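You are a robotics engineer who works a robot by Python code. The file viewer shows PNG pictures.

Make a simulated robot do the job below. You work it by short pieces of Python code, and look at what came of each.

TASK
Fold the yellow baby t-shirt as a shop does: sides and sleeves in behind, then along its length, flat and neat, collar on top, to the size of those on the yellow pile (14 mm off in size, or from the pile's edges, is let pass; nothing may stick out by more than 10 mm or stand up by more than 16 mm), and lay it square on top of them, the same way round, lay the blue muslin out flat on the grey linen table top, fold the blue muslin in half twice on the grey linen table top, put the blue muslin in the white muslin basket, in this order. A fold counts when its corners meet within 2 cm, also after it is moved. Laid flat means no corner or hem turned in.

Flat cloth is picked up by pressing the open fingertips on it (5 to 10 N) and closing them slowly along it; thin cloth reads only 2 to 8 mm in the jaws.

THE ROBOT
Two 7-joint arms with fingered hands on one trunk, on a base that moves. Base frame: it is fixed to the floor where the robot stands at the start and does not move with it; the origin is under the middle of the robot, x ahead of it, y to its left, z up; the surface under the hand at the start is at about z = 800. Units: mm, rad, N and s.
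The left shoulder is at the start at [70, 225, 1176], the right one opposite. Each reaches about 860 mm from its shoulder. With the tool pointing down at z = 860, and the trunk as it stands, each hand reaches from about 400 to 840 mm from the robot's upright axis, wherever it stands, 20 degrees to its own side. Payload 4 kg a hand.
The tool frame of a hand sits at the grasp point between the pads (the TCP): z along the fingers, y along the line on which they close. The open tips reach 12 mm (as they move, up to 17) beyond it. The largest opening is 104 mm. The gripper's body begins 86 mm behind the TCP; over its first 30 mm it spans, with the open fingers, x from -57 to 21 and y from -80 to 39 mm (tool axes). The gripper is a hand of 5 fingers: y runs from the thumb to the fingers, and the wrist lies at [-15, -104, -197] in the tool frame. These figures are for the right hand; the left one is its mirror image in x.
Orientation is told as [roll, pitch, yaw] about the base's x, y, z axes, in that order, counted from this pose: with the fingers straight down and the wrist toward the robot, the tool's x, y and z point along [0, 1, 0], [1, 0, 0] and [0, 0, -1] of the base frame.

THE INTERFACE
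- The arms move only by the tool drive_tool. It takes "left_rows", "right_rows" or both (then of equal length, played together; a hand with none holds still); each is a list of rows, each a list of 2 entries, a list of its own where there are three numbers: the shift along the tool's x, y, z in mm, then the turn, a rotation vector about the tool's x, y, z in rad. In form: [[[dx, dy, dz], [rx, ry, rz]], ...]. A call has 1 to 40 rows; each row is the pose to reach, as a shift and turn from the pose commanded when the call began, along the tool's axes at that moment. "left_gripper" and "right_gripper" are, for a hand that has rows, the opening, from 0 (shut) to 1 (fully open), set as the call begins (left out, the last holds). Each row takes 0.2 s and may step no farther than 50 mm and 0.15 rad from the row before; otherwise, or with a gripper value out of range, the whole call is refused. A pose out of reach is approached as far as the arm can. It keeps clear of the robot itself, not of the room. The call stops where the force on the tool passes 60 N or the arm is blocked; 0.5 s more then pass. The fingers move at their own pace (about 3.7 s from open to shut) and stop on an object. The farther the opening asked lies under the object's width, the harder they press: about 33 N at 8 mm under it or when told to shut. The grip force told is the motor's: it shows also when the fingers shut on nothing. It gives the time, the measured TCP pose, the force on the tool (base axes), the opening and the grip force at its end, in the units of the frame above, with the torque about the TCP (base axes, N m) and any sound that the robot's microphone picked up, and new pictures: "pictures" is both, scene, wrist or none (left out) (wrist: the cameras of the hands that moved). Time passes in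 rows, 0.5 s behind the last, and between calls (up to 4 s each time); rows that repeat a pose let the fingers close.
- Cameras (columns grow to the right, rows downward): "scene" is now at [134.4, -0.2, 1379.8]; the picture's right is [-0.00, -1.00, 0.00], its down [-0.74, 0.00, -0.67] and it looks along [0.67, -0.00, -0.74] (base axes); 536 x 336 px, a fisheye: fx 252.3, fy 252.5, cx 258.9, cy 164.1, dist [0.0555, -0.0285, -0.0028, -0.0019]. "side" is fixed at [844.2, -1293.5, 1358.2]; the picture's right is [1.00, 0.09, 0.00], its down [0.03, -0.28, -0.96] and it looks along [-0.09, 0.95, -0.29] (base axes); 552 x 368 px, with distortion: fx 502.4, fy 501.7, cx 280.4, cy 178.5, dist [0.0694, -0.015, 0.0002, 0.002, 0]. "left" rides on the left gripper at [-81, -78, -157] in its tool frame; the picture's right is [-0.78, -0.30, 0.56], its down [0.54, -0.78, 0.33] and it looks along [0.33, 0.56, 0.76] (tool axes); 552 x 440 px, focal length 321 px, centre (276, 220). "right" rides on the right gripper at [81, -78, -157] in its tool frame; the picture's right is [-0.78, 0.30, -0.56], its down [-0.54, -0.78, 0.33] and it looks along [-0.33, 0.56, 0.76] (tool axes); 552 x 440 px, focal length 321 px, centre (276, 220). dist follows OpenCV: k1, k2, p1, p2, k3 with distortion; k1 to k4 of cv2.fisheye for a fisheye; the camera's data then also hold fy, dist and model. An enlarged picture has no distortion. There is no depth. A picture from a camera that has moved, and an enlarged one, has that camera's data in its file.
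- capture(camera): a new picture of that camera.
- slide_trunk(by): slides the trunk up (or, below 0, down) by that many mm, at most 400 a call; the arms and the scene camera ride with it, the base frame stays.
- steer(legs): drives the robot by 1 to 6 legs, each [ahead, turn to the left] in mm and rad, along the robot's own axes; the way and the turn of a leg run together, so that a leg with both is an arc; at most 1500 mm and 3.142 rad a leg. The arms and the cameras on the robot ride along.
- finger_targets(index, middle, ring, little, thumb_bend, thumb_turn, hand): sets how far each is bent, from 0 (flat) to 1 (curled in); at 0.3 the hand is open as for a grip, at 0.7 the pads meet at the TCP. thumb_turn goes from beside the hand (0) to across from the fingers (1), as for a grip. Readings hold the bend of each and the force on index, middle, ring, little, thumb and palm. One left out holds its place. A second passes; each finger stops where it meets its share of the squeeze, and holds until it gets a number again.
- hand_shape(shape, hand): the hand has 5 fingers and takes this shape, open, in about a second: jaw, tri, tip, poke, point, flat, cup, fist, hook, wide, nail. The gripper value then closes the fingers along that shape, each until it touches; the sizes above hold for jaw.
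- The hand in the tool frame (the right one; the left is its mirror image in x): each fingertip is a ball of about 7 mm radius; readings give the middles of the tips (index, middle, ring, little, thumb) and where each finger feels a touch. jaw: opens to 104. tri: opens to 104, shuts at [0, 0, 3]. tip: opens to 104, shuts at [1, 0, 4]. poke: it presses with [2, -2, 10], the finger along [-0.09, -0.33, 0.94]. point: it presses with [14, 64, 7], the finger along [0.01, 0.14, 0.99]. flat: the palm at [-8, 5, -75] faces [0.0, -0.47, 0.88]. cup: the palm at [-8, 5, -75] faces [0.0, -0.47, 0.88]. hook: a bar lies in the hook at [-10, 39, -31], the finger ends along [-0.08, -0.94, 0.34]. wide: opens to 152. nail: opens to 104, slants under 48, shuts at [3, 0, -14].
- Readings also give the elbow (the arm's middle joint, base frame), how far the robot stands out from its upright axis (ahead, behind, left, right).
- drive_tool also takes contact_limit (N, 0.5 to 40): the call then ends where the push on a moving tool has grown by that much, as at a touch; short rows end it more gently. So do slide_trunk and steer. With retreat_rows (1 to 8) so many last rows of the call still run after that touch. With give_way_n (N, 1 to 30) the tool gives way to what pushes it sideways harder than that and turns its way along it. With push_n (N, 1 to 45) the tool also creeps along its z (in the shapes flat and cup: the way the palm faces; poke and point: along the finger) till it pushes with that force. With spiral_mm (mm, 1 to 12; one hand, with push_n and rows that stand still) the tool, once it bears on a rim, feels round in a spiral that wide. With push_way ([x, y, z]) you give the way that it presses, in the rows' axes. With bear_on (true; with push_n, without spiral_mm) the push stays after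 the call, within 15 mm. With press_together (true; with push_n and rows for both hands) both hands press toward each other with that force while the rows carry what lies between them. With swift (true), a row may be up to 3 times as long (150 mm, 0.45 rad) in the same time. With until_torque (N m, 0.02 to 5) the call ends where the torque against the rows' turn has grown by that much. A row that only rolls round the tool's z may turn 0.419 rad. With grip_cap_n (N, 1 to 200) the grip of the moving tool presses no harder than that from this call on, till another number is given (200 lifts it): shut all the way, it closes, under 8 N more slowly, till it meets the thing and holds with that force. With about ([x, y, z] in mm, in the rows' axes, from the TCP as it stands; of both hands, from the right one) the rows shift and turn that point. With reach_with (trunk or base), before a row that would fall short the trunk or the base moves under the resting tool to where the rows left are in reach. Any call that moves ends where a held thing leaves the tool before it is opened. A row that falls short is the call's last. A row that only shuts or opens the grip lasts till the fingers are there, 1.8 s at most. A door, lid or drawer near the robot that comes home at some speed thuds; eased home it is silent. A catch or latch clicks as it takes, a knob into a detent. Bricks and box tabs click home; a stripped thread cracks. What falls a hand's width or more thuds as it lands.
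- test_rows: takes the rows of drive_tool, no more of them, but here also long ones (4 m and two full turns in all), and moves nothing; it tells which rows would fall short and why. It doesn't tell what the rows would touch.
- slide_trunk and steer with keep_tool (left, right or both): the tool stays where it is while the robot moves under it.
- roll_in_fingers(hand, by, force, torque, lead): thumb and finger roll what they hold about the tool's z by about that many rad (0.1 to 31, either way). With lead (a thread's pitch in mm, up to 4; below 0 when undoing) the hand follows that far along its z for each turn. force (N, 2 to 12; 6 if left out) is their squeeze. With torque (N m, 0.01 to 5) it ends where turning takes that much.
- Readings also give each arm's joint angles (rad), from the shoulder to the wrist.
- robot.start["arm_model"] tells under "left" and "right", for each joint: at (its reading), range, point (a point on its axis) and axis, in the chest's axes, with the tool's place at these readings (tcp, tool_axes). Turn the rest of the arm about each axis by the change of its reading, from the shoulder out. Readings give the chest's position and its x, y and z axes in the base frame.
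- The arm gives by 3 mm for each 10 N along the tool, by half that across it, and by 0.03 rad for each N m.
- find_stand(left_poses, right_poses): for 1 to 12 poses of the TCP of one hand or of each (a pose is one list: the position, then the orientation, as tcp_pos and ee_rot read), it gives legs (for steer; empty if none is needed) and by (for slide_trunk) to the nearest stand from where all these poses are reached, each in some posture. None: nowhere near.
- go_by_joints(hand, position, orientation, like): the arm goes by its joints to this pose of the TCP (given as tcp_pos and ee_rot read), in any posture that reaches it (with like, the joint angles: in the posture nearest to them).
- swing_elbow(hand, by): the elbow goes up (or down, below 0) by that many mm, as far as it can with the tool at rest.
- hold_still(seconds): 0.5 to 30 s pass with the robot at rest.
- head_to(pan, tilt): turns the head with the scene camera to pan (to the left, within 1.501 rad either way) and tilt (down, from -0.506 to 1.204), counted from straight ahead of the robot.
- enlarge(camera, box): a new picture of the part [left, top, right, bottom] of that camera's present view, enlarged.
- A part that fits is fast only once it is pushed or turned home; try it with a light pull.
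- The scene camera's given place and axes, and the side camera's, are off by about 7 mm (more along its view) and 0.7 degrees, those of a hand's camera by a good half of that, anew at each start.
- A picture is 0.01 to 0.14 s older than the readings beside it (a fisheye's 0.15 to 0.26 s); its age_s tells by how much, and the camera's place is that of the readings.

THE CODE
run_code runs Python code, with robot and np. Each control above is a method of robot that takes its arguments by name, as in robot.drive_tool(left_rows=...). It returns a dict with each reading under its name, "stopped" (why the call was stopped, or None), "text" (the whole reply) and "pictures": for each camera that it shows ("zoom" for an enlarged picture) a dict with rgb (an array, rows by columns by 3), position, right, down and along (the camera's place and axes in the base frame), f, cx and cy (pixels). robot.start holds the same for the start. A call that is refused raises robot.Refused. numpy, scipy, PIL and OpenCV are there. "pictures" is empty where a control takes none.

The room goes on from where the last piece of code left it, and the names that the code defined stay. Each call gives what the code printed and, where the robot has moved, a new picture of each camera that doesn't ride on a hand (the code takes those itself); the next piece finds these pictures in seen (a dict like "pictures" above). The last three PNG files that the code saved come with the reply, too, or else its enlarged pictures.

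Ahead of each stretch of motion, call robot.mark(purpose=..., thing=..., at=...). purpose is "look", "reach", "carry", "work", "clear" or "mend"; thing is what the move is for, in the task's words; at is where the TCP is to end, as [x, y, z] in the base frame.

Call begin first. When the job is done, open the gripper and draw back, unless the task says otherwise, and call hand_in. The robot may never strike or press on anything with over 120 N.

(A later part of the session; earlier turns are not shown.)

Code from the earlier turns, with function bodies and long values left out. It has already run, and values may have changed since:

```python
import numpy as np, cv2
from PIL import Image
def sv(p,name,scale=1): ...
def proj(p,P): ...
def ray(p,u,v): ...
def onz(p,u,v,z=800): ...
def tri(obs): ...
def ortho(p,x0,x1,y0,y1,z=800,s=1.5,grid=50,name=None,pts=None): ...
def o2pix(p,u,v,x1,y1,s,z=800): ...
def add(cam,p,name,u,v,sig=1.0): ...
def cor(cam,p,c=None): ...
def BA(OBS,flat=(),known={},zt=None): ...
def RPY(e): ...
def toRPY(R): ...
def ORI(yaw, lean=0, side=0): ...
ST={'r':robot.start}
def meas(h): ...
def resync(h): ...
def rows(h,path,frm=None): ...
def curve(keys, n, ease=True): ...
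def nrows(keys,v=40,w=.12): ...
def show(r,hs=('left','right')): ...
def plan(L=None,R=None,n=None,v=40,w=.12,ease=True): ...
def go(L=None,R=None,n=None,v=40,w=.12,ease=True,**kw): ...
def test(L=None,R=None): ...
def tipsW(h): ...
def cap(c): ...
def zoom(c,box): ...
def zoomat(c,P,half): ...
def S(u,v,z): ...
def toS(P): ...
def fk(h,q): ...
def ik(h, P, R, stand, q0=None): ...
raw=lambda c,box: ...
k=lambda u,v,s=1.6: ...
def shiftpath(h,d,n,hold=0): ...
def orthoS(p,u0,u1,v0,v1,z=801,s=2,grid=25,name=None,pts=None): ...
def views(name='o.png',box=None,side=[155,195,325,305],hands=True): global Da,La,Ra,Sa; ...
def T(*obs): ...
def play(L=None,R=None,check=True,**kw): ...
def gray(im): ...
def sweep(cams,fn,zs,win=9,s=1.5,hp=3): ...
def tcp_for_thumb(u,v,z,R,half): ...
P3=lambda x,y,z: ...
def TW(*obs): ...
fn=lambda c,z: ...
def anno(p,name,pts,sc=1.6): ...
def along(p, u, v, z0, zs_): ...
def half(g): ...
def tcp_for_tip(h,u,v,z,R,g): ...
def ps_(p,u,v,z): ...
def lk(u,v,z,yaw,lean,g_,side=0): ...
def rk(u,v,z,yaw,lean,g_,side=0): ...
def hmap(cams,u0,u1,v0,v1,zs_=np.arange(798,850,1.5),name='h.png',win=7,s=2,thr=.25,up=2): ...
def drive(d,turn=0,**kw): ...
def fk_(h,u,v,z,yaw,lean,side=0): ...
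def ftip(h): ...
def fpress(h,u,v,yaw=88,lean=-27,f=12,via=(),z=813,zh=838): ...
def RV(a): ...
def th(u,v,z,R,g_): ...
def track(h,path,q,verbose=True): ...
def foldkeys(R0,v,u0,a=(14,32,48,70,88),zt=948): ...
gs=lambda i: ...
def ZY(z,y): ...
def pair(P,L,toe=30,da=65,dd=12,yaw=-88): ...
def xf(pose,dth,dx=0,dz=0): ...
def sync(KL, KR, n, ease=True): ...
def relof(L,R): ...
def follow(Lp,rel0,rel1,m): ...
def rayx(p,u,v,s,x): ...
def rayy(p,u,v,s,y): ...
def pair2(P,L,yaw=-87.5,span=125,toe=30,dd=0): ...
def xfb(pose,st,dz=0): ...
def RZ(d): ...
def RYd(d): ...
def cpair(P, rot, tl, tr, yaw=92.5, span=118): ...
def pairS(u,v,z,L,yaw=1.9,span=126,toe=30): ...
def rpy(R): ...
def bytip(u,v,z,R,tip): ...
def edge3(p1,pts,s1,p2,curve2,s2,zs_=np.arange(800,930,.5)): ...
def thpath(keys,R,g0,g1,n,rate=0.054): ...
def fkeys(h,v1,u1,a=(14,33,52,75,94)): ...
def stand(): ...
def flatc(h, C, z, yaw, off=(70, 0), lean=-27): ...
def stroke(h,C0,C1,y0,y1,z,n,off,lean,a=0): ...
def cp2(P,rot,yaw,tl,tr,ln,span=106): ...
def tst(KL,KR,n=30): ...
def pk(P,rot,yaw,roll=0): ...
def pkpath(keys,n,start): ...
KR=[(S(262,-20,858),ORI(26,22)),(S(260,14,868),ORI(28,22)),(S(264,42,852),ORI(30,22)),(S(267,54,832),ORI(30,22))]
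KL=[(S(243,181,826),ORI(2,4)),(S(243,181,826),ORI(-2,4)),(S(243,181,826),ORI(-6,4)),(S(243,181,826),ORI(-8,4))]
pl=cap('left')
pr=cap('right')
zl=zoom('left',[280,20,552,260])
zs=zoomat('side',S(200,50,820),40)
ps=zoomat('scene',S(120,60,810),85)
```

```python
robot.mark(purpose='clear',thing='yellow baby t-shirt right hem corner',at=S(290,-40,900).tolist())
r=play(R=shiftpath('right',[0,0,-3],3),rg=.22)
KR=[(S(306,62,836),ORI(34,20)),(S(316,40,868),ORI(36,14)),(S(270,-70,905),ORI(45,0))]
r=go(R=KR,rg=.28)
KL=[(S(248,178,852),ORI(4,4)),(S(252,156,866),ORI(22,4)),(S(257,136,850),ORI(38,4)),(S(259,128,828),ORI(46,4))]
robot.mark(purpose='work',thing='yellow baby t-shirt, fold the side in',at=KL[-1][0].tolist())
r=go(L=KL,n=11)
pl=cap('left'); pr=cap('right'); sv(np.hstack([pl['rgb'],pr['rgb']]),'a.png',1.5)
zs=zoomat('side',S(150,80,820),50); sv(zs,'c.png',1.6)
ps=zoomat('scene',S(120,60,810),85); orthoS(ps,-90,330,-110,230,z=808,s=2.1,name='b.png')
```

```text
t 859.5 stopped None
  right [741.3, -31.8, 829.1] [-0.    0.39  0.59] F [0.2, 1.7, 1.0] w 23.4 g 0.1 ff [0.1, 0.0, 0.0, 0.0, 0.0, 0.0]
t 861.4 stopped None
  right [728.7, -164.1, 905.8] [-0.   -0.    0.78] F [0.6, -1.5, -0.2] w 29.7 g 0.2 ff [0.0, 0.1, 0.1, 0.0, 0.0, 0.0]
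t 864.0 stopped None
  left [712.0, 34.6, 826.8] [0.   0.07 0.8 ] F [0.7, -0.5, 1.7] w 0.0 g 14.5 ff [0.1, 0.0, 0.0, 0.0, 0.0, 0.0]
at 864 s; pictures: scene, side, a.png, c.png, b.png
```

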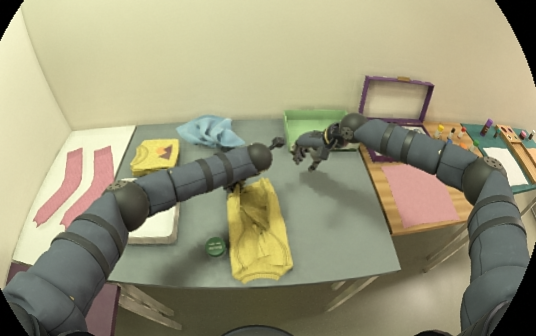

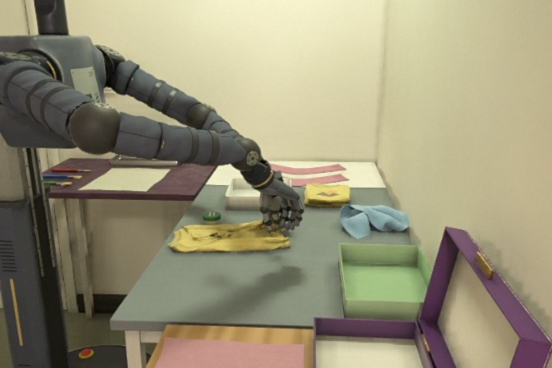

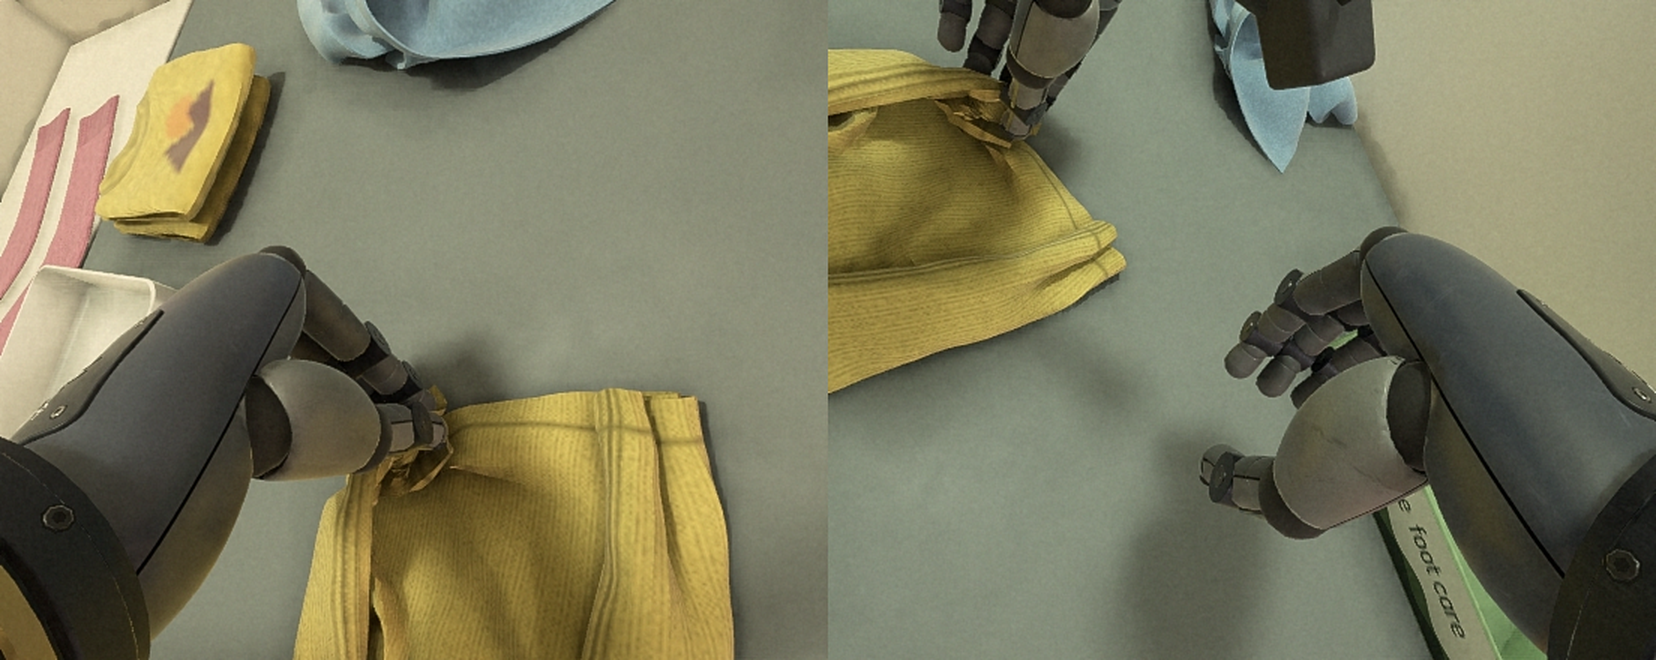

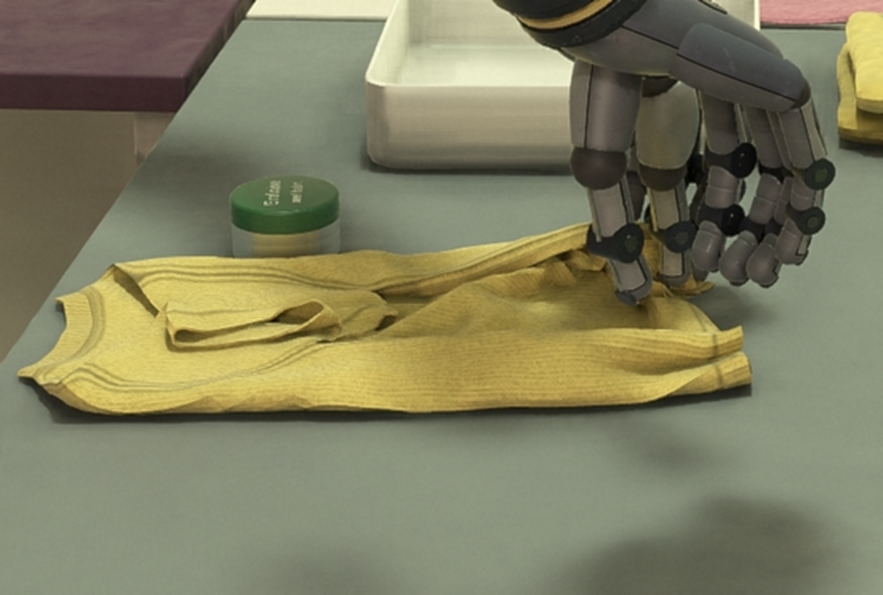

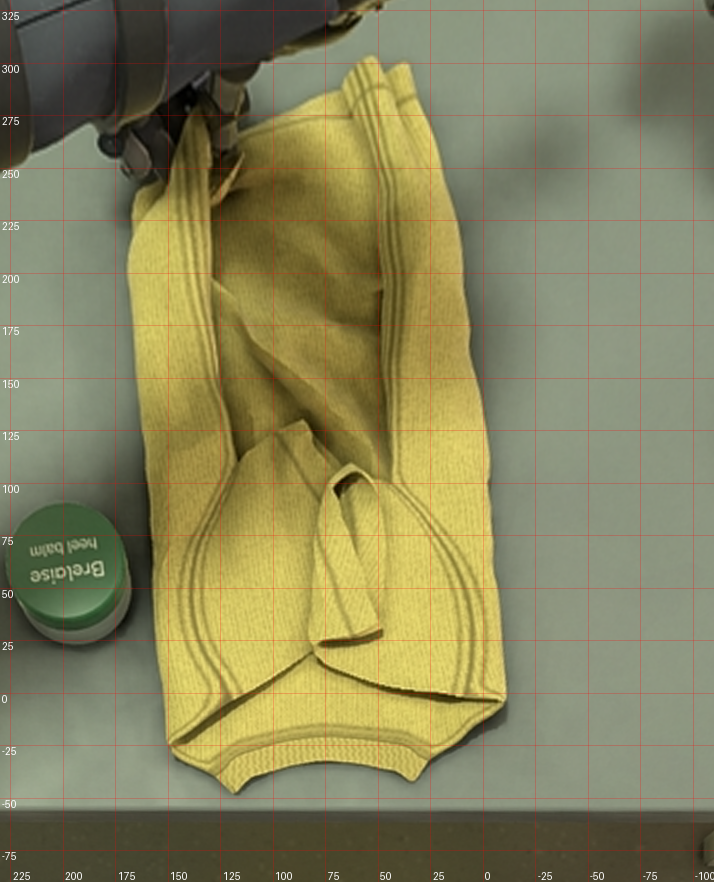

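```python
p=cap('scene'); Image.fromarray(p['rgb']).resize((1072,672),Image.LANCZOS).save('a.png')
z=zoomat('scene',S(120,70,805),110); orthoS(z,-100,340,-80,240,805,2.2,name='b.png')
pr=cap('right'); pl=cap('left'); Image.fromarray(np.hstack([pl['rgb'],pr['rgb']])).save('c.png')
show(ST['r'])
```

```text
t 864.0 stopped None
  left [712.0, 34.6, 826.8] [0.   0.07 0.8 ] F [0.7, -0.5, 1.7] w 0.0 g 14.5 ff [0.1, 0.0, 0.0, 0.0, 0.0, 0.0]
  right [729.1, -163.8, 905.3] [-0.    0.    0.78] F [0.4, -1.5, -0.6] w 29.7 g 0.1 ff [0.0, 0.0, 0.0, 0.0, 0.0, 0.0]
at 864 s; pictures: a.png, b.png, c.png
```

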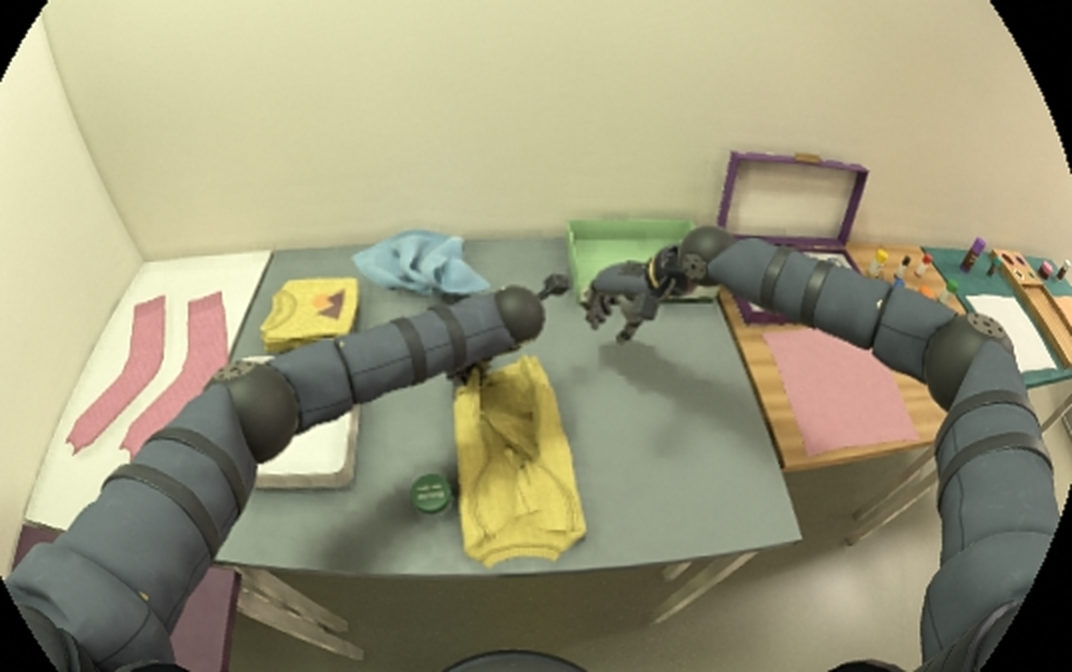

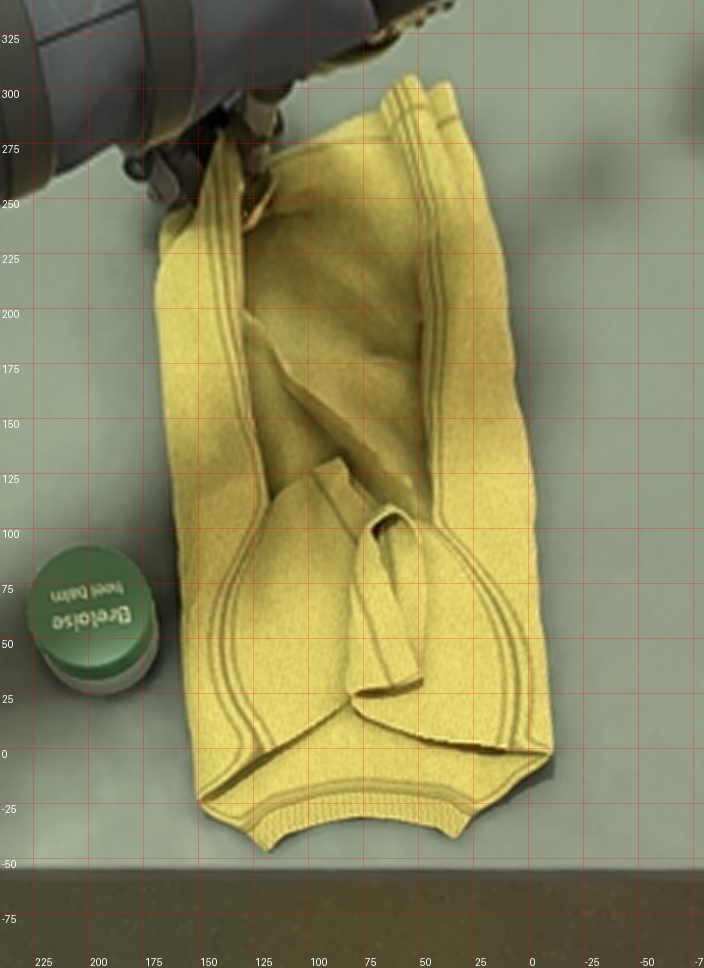

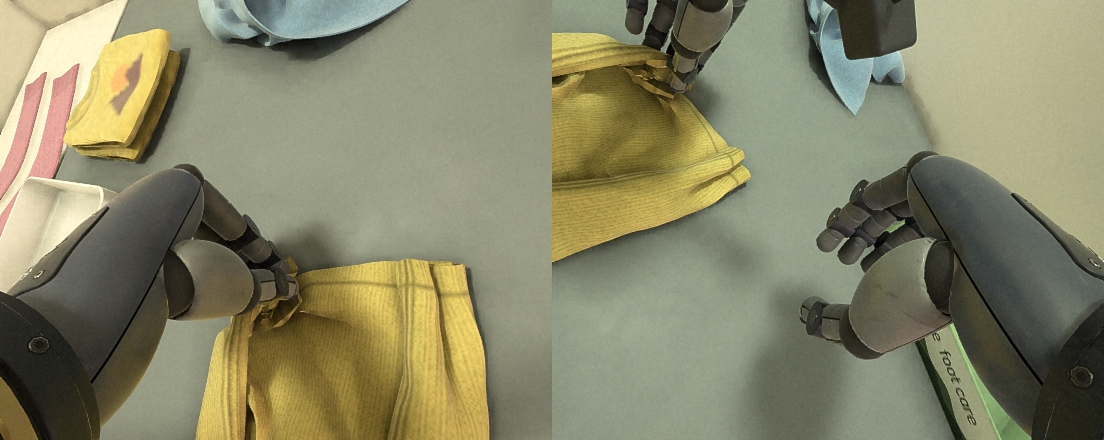

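```python
for c,p_ in (('left',pl),('right',pr),('scene',z)): print(c,toS(p_['position']).round(0),p_['position'][2])
zs=zoomat('side',S(130,70,810),70); sv(zs,'a.png',1.5)
zl=zoomat('left',S(250,50,810),110); zr=zoomat('right',S(240,50,810),110)
ims=[]
for q in (z,zl,zr):
    orthoS(q,150,320,-10,150,812,2.6,name='t.png'); ims.append(np.array(Image.open('t.png')))
Image.fromarray(np.hstack(ims)).save('b.png')
zc=zoomat('scene',S(60,60,810),45); sv(zc,'c.png',1.3)
print(zs['rgb'].shape,zc['rgb'].shape)
```

```text
left [268.  18.] 996.0147996224168
right [158. -66.] 1062.9996788487335
scene [-225.   94.] 1462.283847369703
(372, 552, 3) (536, 536, 3)
at 864 s; pictures: t.png, b.png, c.png
```

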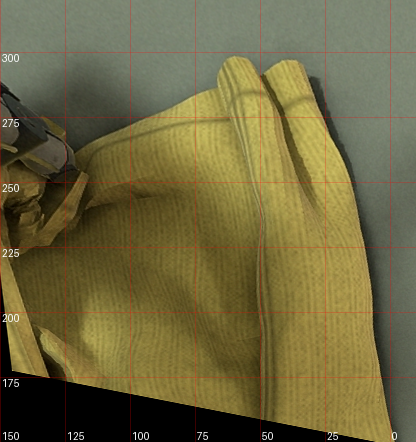

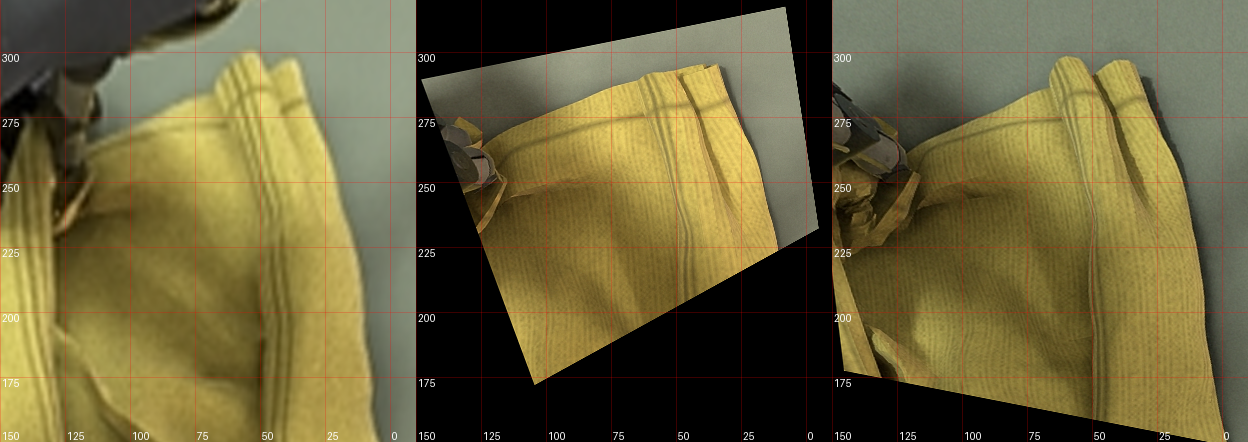

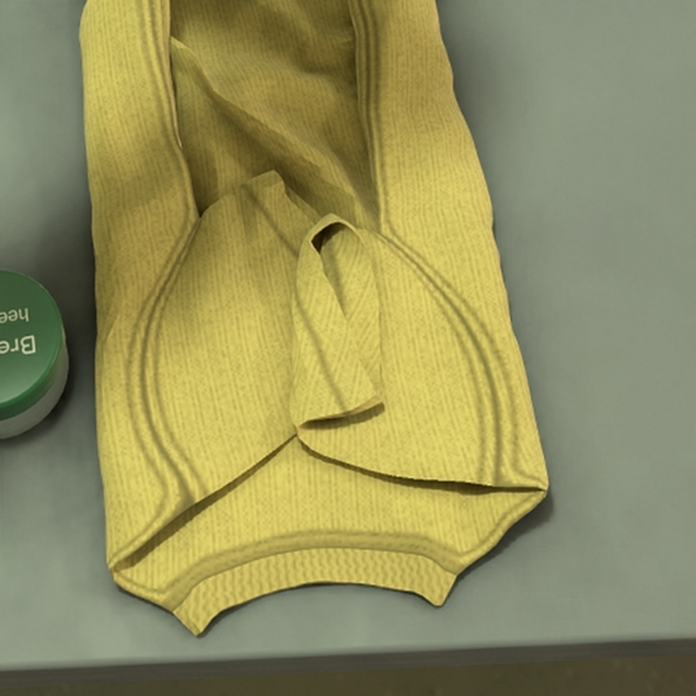

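```python
robot.mark(purpose='clear',thing='yellow baby t-shirt',at=S(200,250,950).tolist())
r=play(L=shiftpath('left',[0,0,0],3),lg=0.25)
robot.mark(purpose='reach',thing='yellow baby t-shirt',at=S(52,10,875).tolist())
KL=[(S(262,135,870),ORI(42,0)),(S(200,250,950),ORI(5,-10))]
KR=[(S(170,-45,900),ORI(68,-15)),(S(52,10,875),ORI(92,-30))]
print(tst(KL,KR,14))
r=play(**sync(KL,KR,14),rg=0.35)
pr=cap('right'); sv(pr,'a.png',1.6)
z=zoomat('scene',S(120,70,805),110); orthoS(z,-100,340,-80,240,805,2.2,name='b.png')
zs=zoomat('side',S(60,70,810),45); sv(zs,'c.png',1.5)
```

```text
t 865.3 stopped None
  left [711.9, 34.3, 826.7] [0.   0.07 0.8 ] F [0.6, -0.7, 1.4] w 27.6 g 0.1 ff [0.1, 0.1, 0.1, 0.0, 0.1, 0.1]
['every row is in reach']
t 868.6 stopped None
  left [649.3, 154.1, 949.0] [-0.   -0.18  0.09] F [0.9, -0.3, 1.0] w 27.6 g 0.1 ff [0.0, 0.0, 0.0, 0.0, 0.0, 0.1]
  right [508.5, -90.6, 875.4] [ 0.   -0.52  1.6 ] F [0.9, -1.6, -0.5] w 36.0 g 0.1 ff [0.0, 0.0, 0.0, 0.0, 0.0, 0.0]
at 869 s; pictures: scene, side, a.png, b.png, c.png
```

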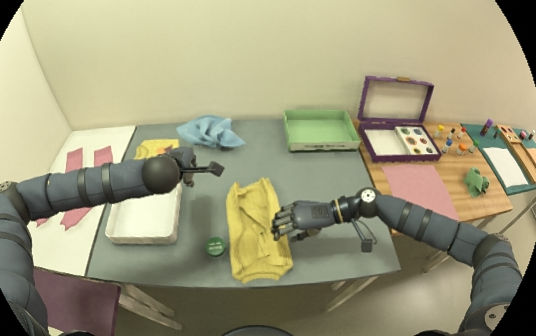

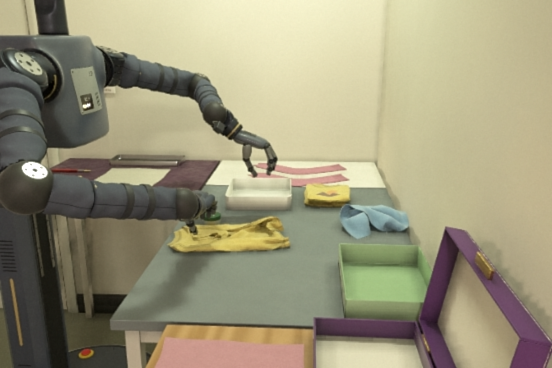

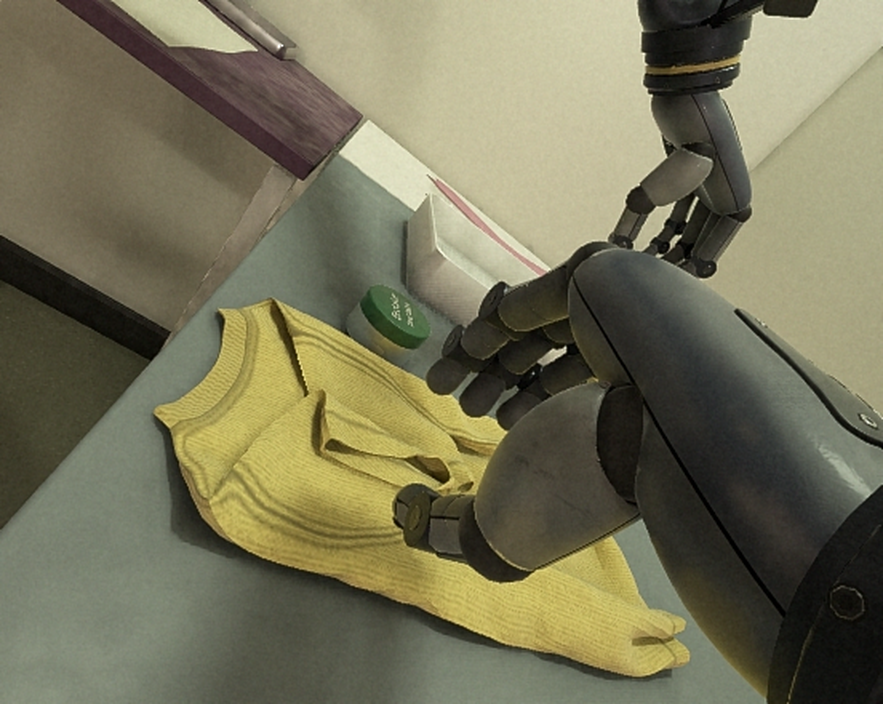

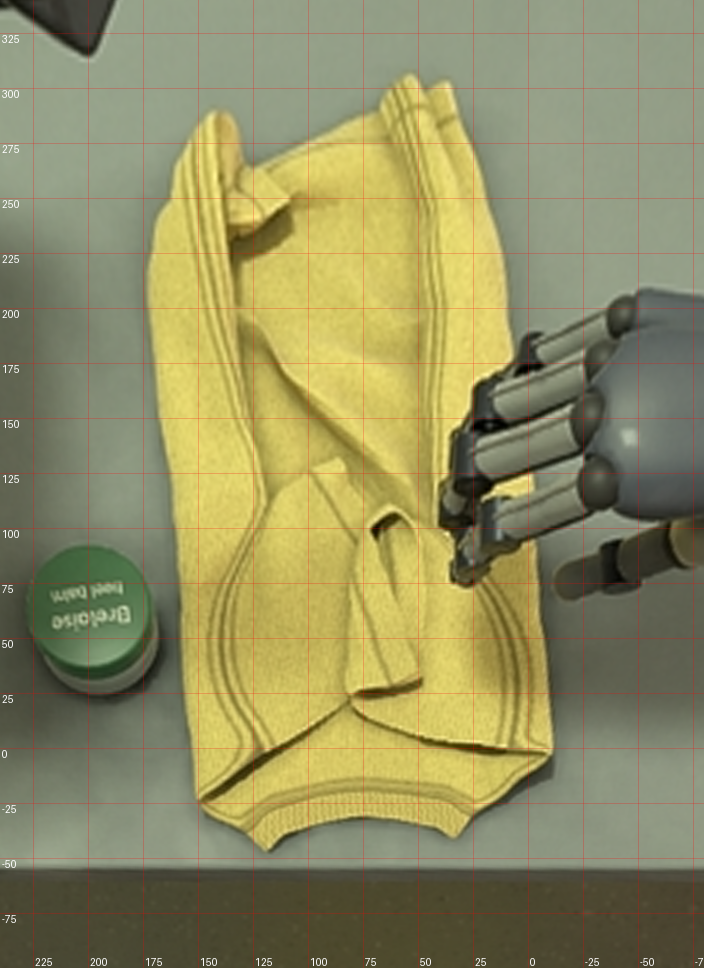

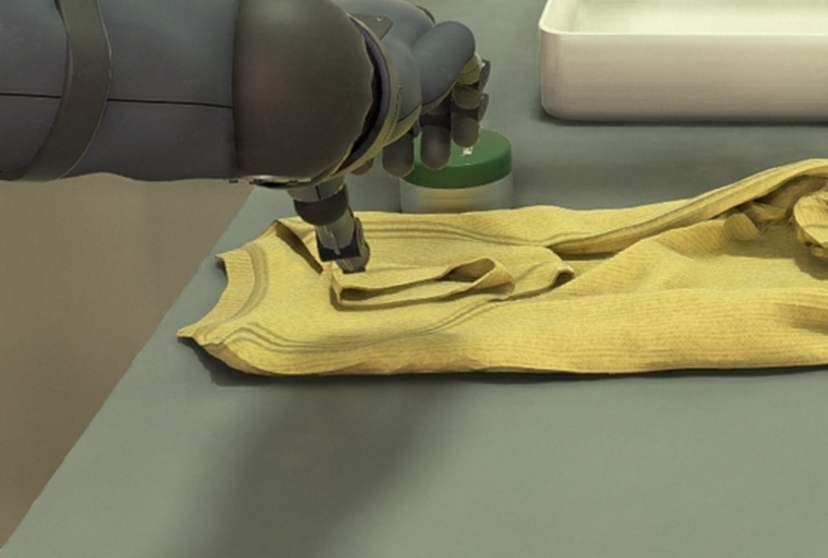

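```python
zr=zoomat('right',S(60,65,820),60); sv(zr,'a.png',1.5)
zc=zoomat('scene',S(60,60,810),35); sv(zc,'b.png',1.5)
zs2=zoomat('side',S(60,60,815),28); sv(zs2,'c.png',1.5)
```

```text
at 869 s; pictures: a.png, b.png, c.png
```

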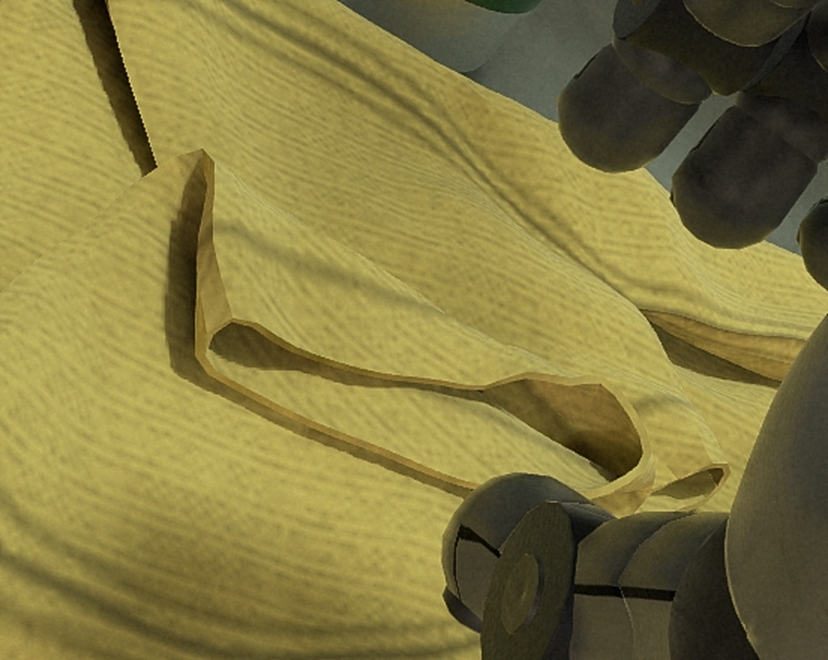

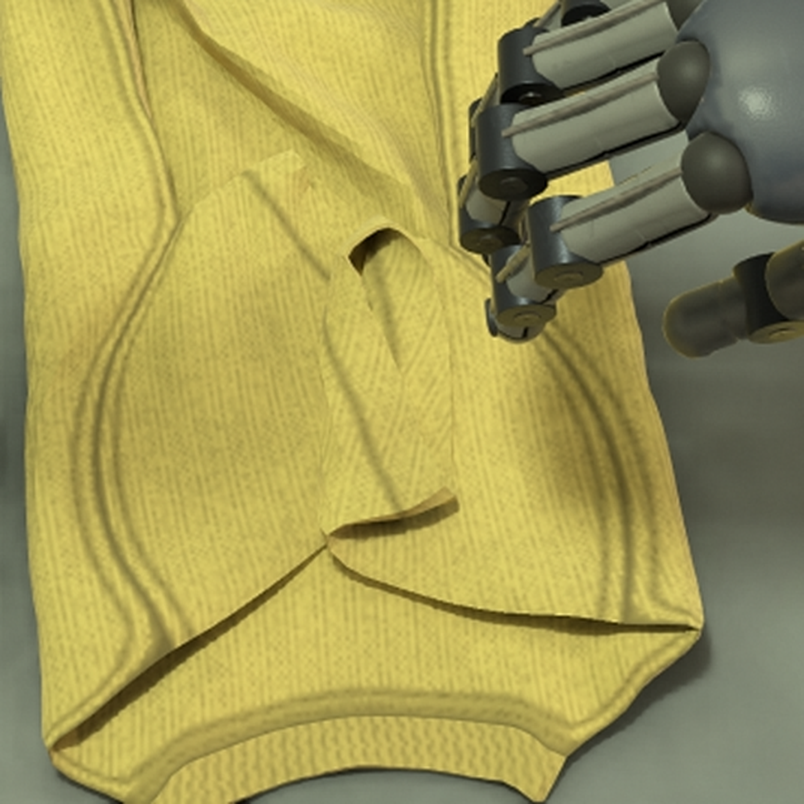

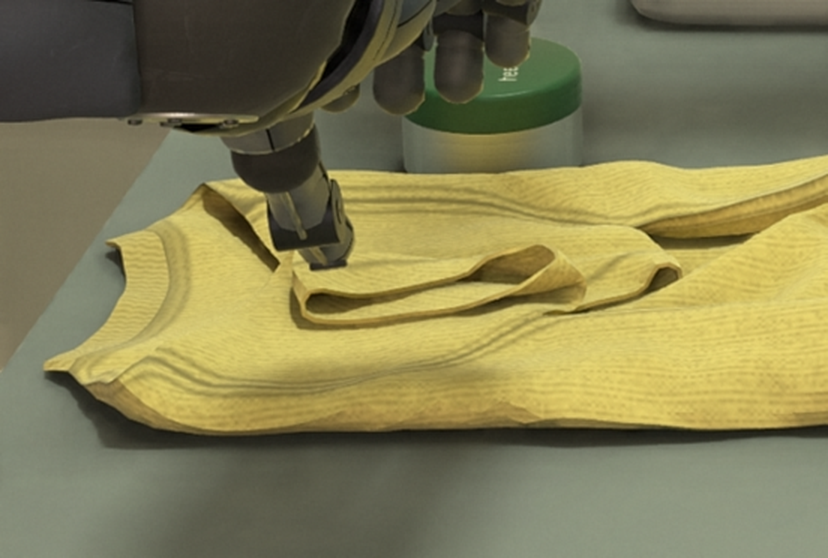

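```python
print('corner top',T((zr,230,320,1.5),(zc,452,488,1.5),(zs2,310,291,1.5)))
print('corner low',T((zr,200,358,1.5),(zc,458,505,1.5),(zs2,302,316,1.5)))
print('ridge',T((zr,203,151,1.5),(zc,327,533,1.5),(zs2,296,251,1.5)))
print('far top',T((zr,603,384,1.5),(zc,349,257,1.5),(zs2,540,246,1.5)))
print('upper lip mid',T((zr,490,387,1.5),(zc,400,372,1.5),(zs2,470,275,1.5)))
print('L cuff corner',T((zr,724,464,1.5),(zc,298,150,1.5),(zs2,677,264,1.5)))
edge3(zr,[(260,395),(330,428),(400,458),(465,490)],1.5,zc,[(458,500),(453,430),(451,350),(445,290),(425,250)],1.5)
print(tipsW('right').round(0), toS(tipsW('right')).round(0))
```

```text
corner top (array([ 32.2,  49.9, 815.9]), array([1.5, 2.2, 1.4]))
corner low (array([ 30.8,  47.8, 809.3]), array([2.1, 2.5, 0.8]))
ridge (array([ 21.7,  81.4, 815. ]), array([1.7, 1.3, 1.2]))
far top (array([ 92.4,  72.3, 822. ]), array([1.9, 2. , 1. ]))
upper lip mid (array([ 70.7,  61.8, 816.1]), array([5.4, 9.3, 4.7]))
L cuff corner (array([128.5,  84.6, 812.2]), array([1.1, 1.1, 0.9]))
(260, 395) [ 42.  47. 811.] 0.6
(330, 428) [ 53.  47. 812.] 0.6
(400, 458) [ 64.  47. 814.] 0.6
(465, 490) [ 75.  47. 814.] 0.4
[[ 502.  -66.  885.]
 [ 519.  -67.  884.]
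 [ 535.  -67.  889.]
 [ 551.  -71.  900.]
 [ 510. -112.  859.]] [[ 47.  36.]
 [ 64.  34.]
 [ 79.  33.]
 [ 95.  29.]
 [ 53. -10.]]
at 869 s; pictures: none, as the robot has not moved
```

```python
edge3(zr,[(260,330),(300,350),(400,378),(450,384),(490,387),(530,375),(570,381),(603,384),(630,412)],1.5,zc,[(448,488),(425,430),(400,372),(372,305),(349,257),(380,230),(410,238)],1.5)
edge3(zs2,[(370,297),(430,286),(470,275),(490,258),(515,251),(540,246)],1.5,zc,[(448,488),(425,430),(400,372),(372,305),(349,257),(380,230),(410,238)],1.5)
print('lower');edge3(zs2,[(330,323),(380,320),(440,312),(490,300),(520,288),(545,272)],1.5,zc,[(458,500),(453,430),(451,350),(445,290),(425,250),(400,232)],1.5)
print('armhole seam');edge3(zr,[(20,510),(70,550),(140,585),(240,610),(350,625)],1.5,zc,[(625,610),(625,520),(610,450),(580,390),(545,340)],1.5)
print(ST['r']['right_fingertips'])
```

```text
(260, 330) [ 38.  52. 816.] 0.4
(300, 350) [ 45.  55. 815.] 0.7
(400, 378) [ 62.  60. 815.] 0.2
(450, 384) [ 70.  63. 816.] 0.8
(490, 387) [ 76.  66. 818.] 0.6
(530, 375) [ 81.  68. 822.] 0.4
(570, 381) [ 88.  71. 822.] 0.3
(603, 384) [ 91.  69. 826.] 0.2
(630, 412) [ 95.  63. 828.] 1.0
(370, 297) [ 49.  55. 812.] 0.4
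(430, 286) [ 65.  60. 814.] 1.5
(470, 275) [ 75.  65. 815.] 1.4
(490, 258) [ 80.  67. 820.] 1.3
(515, 251) [ 87.  70. 820.] 0.6
(540, 246) [ 95.  66. 824.] 0.3
lower
(330, 323) [ 39.  47. 808.] 0.4
(380, 320) [ 53.  46. 809.] 1.0
(440, 312) [ 70.  46. 812.] 0.3
(490, 300) [ 84.  47. 816.] 0.3
(520, 288) [ 92.  50. 818.] 1.4
(545, 272) [ 97.  57. 820.] 0.6
armhole seam
(20, 510) [ 15.   7. 814.] 0.6
(70, 550) [ 22.   6. 814.] 0.5
(140, 585) [ 32.   7. 812.] 0.3
(240, 610) [ 45.  10. 813.] 0.5
(350, 625) [ 61.  16. 812.] 0.1
[[5.8, 26.1, 4.3], [-11.1, 24.7, 4.1], [-27.0, 26.5, -0.8], [-42.7, 28.5, -12.2], [-1.0, -26.4, 3.4]]
at 869 s; pictures: none, as the robot has not moved
```

```python
Rc=ORI(95,0)
robot.mark(purpose='reach',thing='yellow baby t-shirt',at=S(69,64,820.5).tolist())
r=go(R=[(S(66,56,852),ORI(95,-6)),(S(69,64,820.5),Rc)],n=10,rg=0.41)
print(toS(tipsW('right')).round(0),tipsW('right')[:,2].round(1))
zr=zoomat('right',S(65,65,815),75); sv(zr,'a.png',1.5)
zs2=zoomat('side',S(60,60,815),28); sv(zs2,'c.png',1.5)
```

```text
t 871.1 stopped None
  right [523.9, -36.3, 820.1] [0.   0.   1.66] F [0.0, 0.5, -0.5] w 42.0 g 0.1 ff [0.0, 0.1, 0.0, 0.1, 0.0, 0.0]
[[ 63.  92.]
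 [ 79.  94.]
 [ 96.  95.]
 [110.  98.]
 [ 70.  36.]] [816.5 816.6 820.5 832.2 816.9]
at 871 s; pictures: scene, side, a.png, c.png
```

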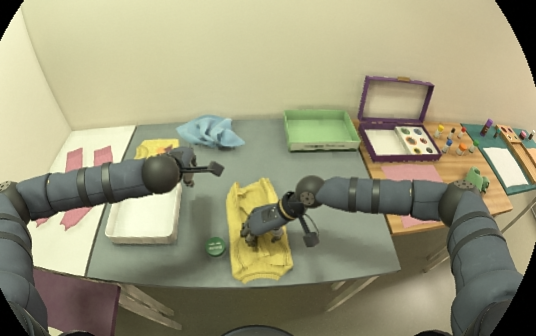

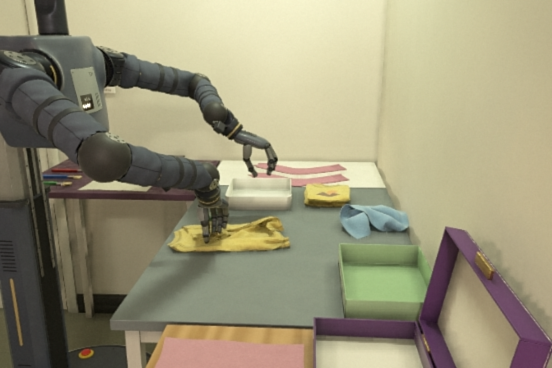

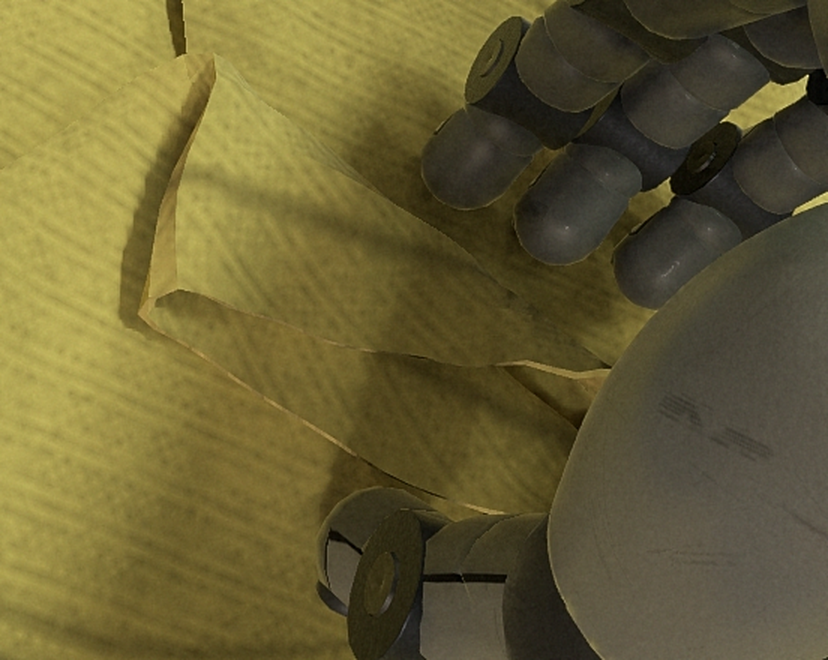

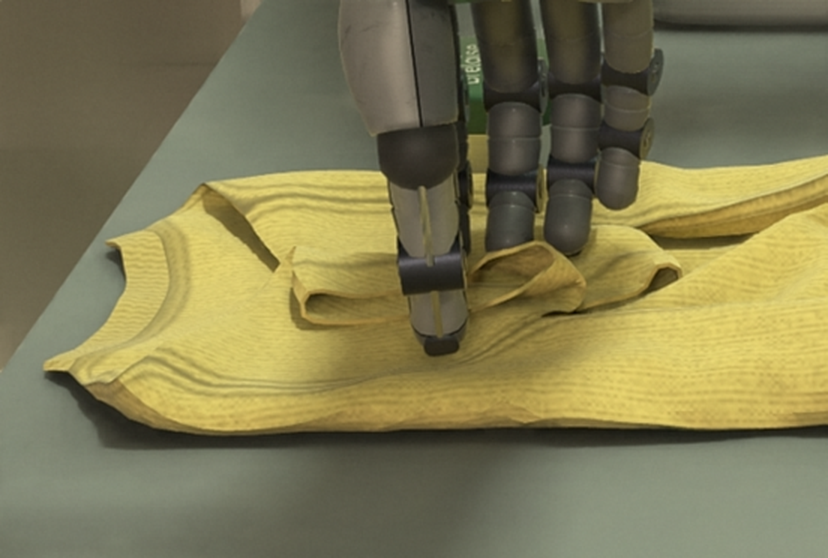

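```python
robot.mark(purpose='work',thing='yellow baby t-shirt',at=S(69,64,826).tolist())
r=play(R=shiftpath('right',[0,0,-1.8],2,3),rg=0.13)
print(toS(tipsW('right')).round(0),tipsW('right')[:,2].round(1))
zr=zoomat('right',S(65,65,815),75); sv(zr,'a.png',1.5)
zs2=zoomat('side',S(60,60,815),28); sv(zs2,'c.png',1.5)
```

```text
t 873.2 stopped None
  right [524.1, -36.2, 818.3] [ 0.   -0.    1.66] F [-0.7, 0.5, 0.4] w 8.4 g 1.1 ff [0.1, 0.1, 0.0, 0.1, 0.0, 0.0]
[[ 64.  72.]
 [ 79.  75.]
 [ 98.  70.]
 [111.  74.]
 [ 70.  53.]] [814.1 815.5 818.9 829.6 816. ]
at 873 s; pictures: scene, side, a.png, c.png
```

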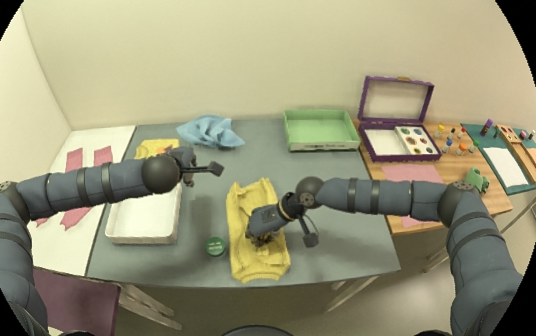

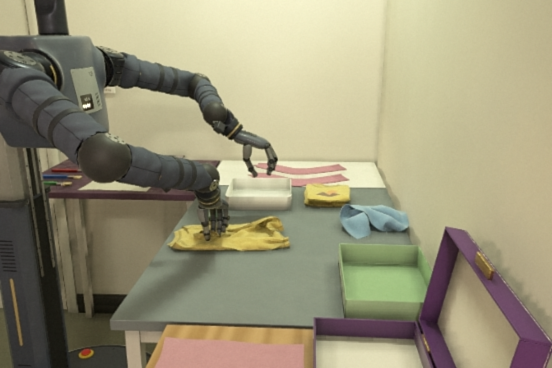

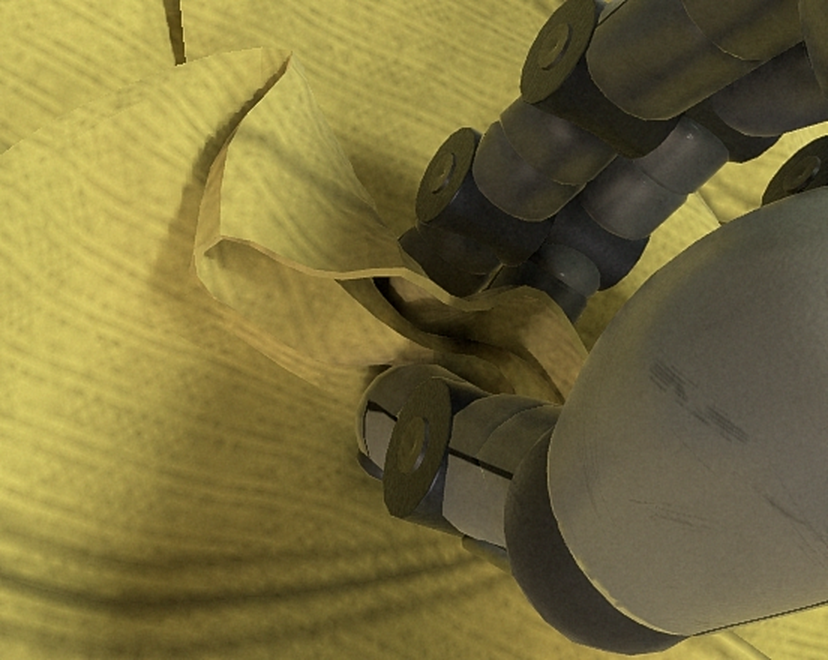

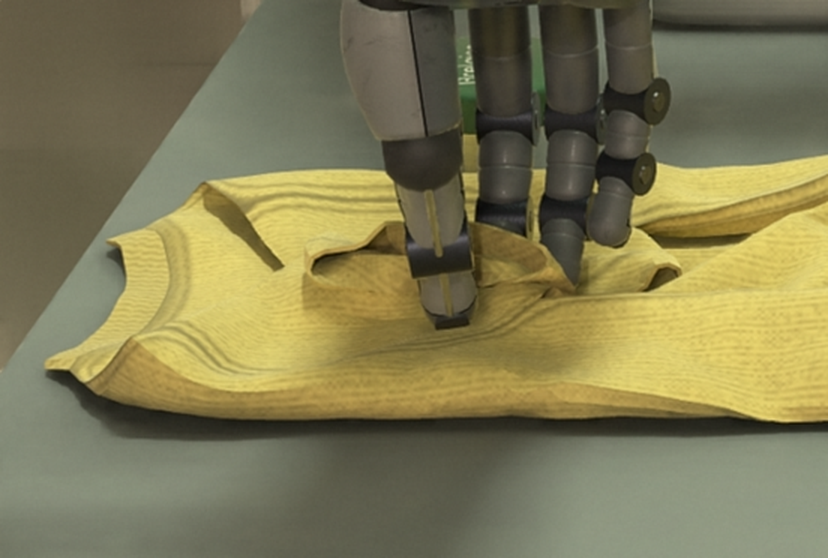

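```python
r=play(R=shiftpath('right',[0,0,7],2),rg=0.13)
r=play(R=shiftpath('right',[0,0,0.5],1,2),rg=0,grip_cap_n=14)
if r['right_grasp_force']>10:
    r=go(R=[(S(68,70,850),Rc)],n=4)
zr=zoomat('right',S(65,65,825),100); sv(zr,'a.png',1.5)
zs2=zoomat('side',S(100,60,815),55); sv(zs2,'c.png',1.5)
z=zoomat('scene',S(120,70,805),110); orthoS(z,-100,340,-80,240,805,2.2,name='b.png')
```

```text
t 873.9 stopped None
  right [524.5, -36.3, 825.6] [ 0.   -0.    1.66] F [0.3, -0.3, -0.5] w 9.1 g 0.9 ff [0.0, 0.0, 0.0, 0.1, 0.0, 0.0]
t 875.1 stopped None
  right [524.0, -36.2, 825.7] [ 0.   -0.    1.66] F [0.4, 0.4, -0.8] w 4.5 g 13.8 ff [0.1, 0.0, 0.0, 0.0, 0.0, 0.0]
t 876.4 stopped None
  right [522.6, -30.2, 849.8] [ 0.   -0.    1.66] F [1.2, 0.1, 1.1] w 1.4 g 14.3 ff [0.0, 0.0, 0.1, 0.0, 0.1, 0.1]
at 876 s; pictures: scene, side, a.png, c.png, b.png
```

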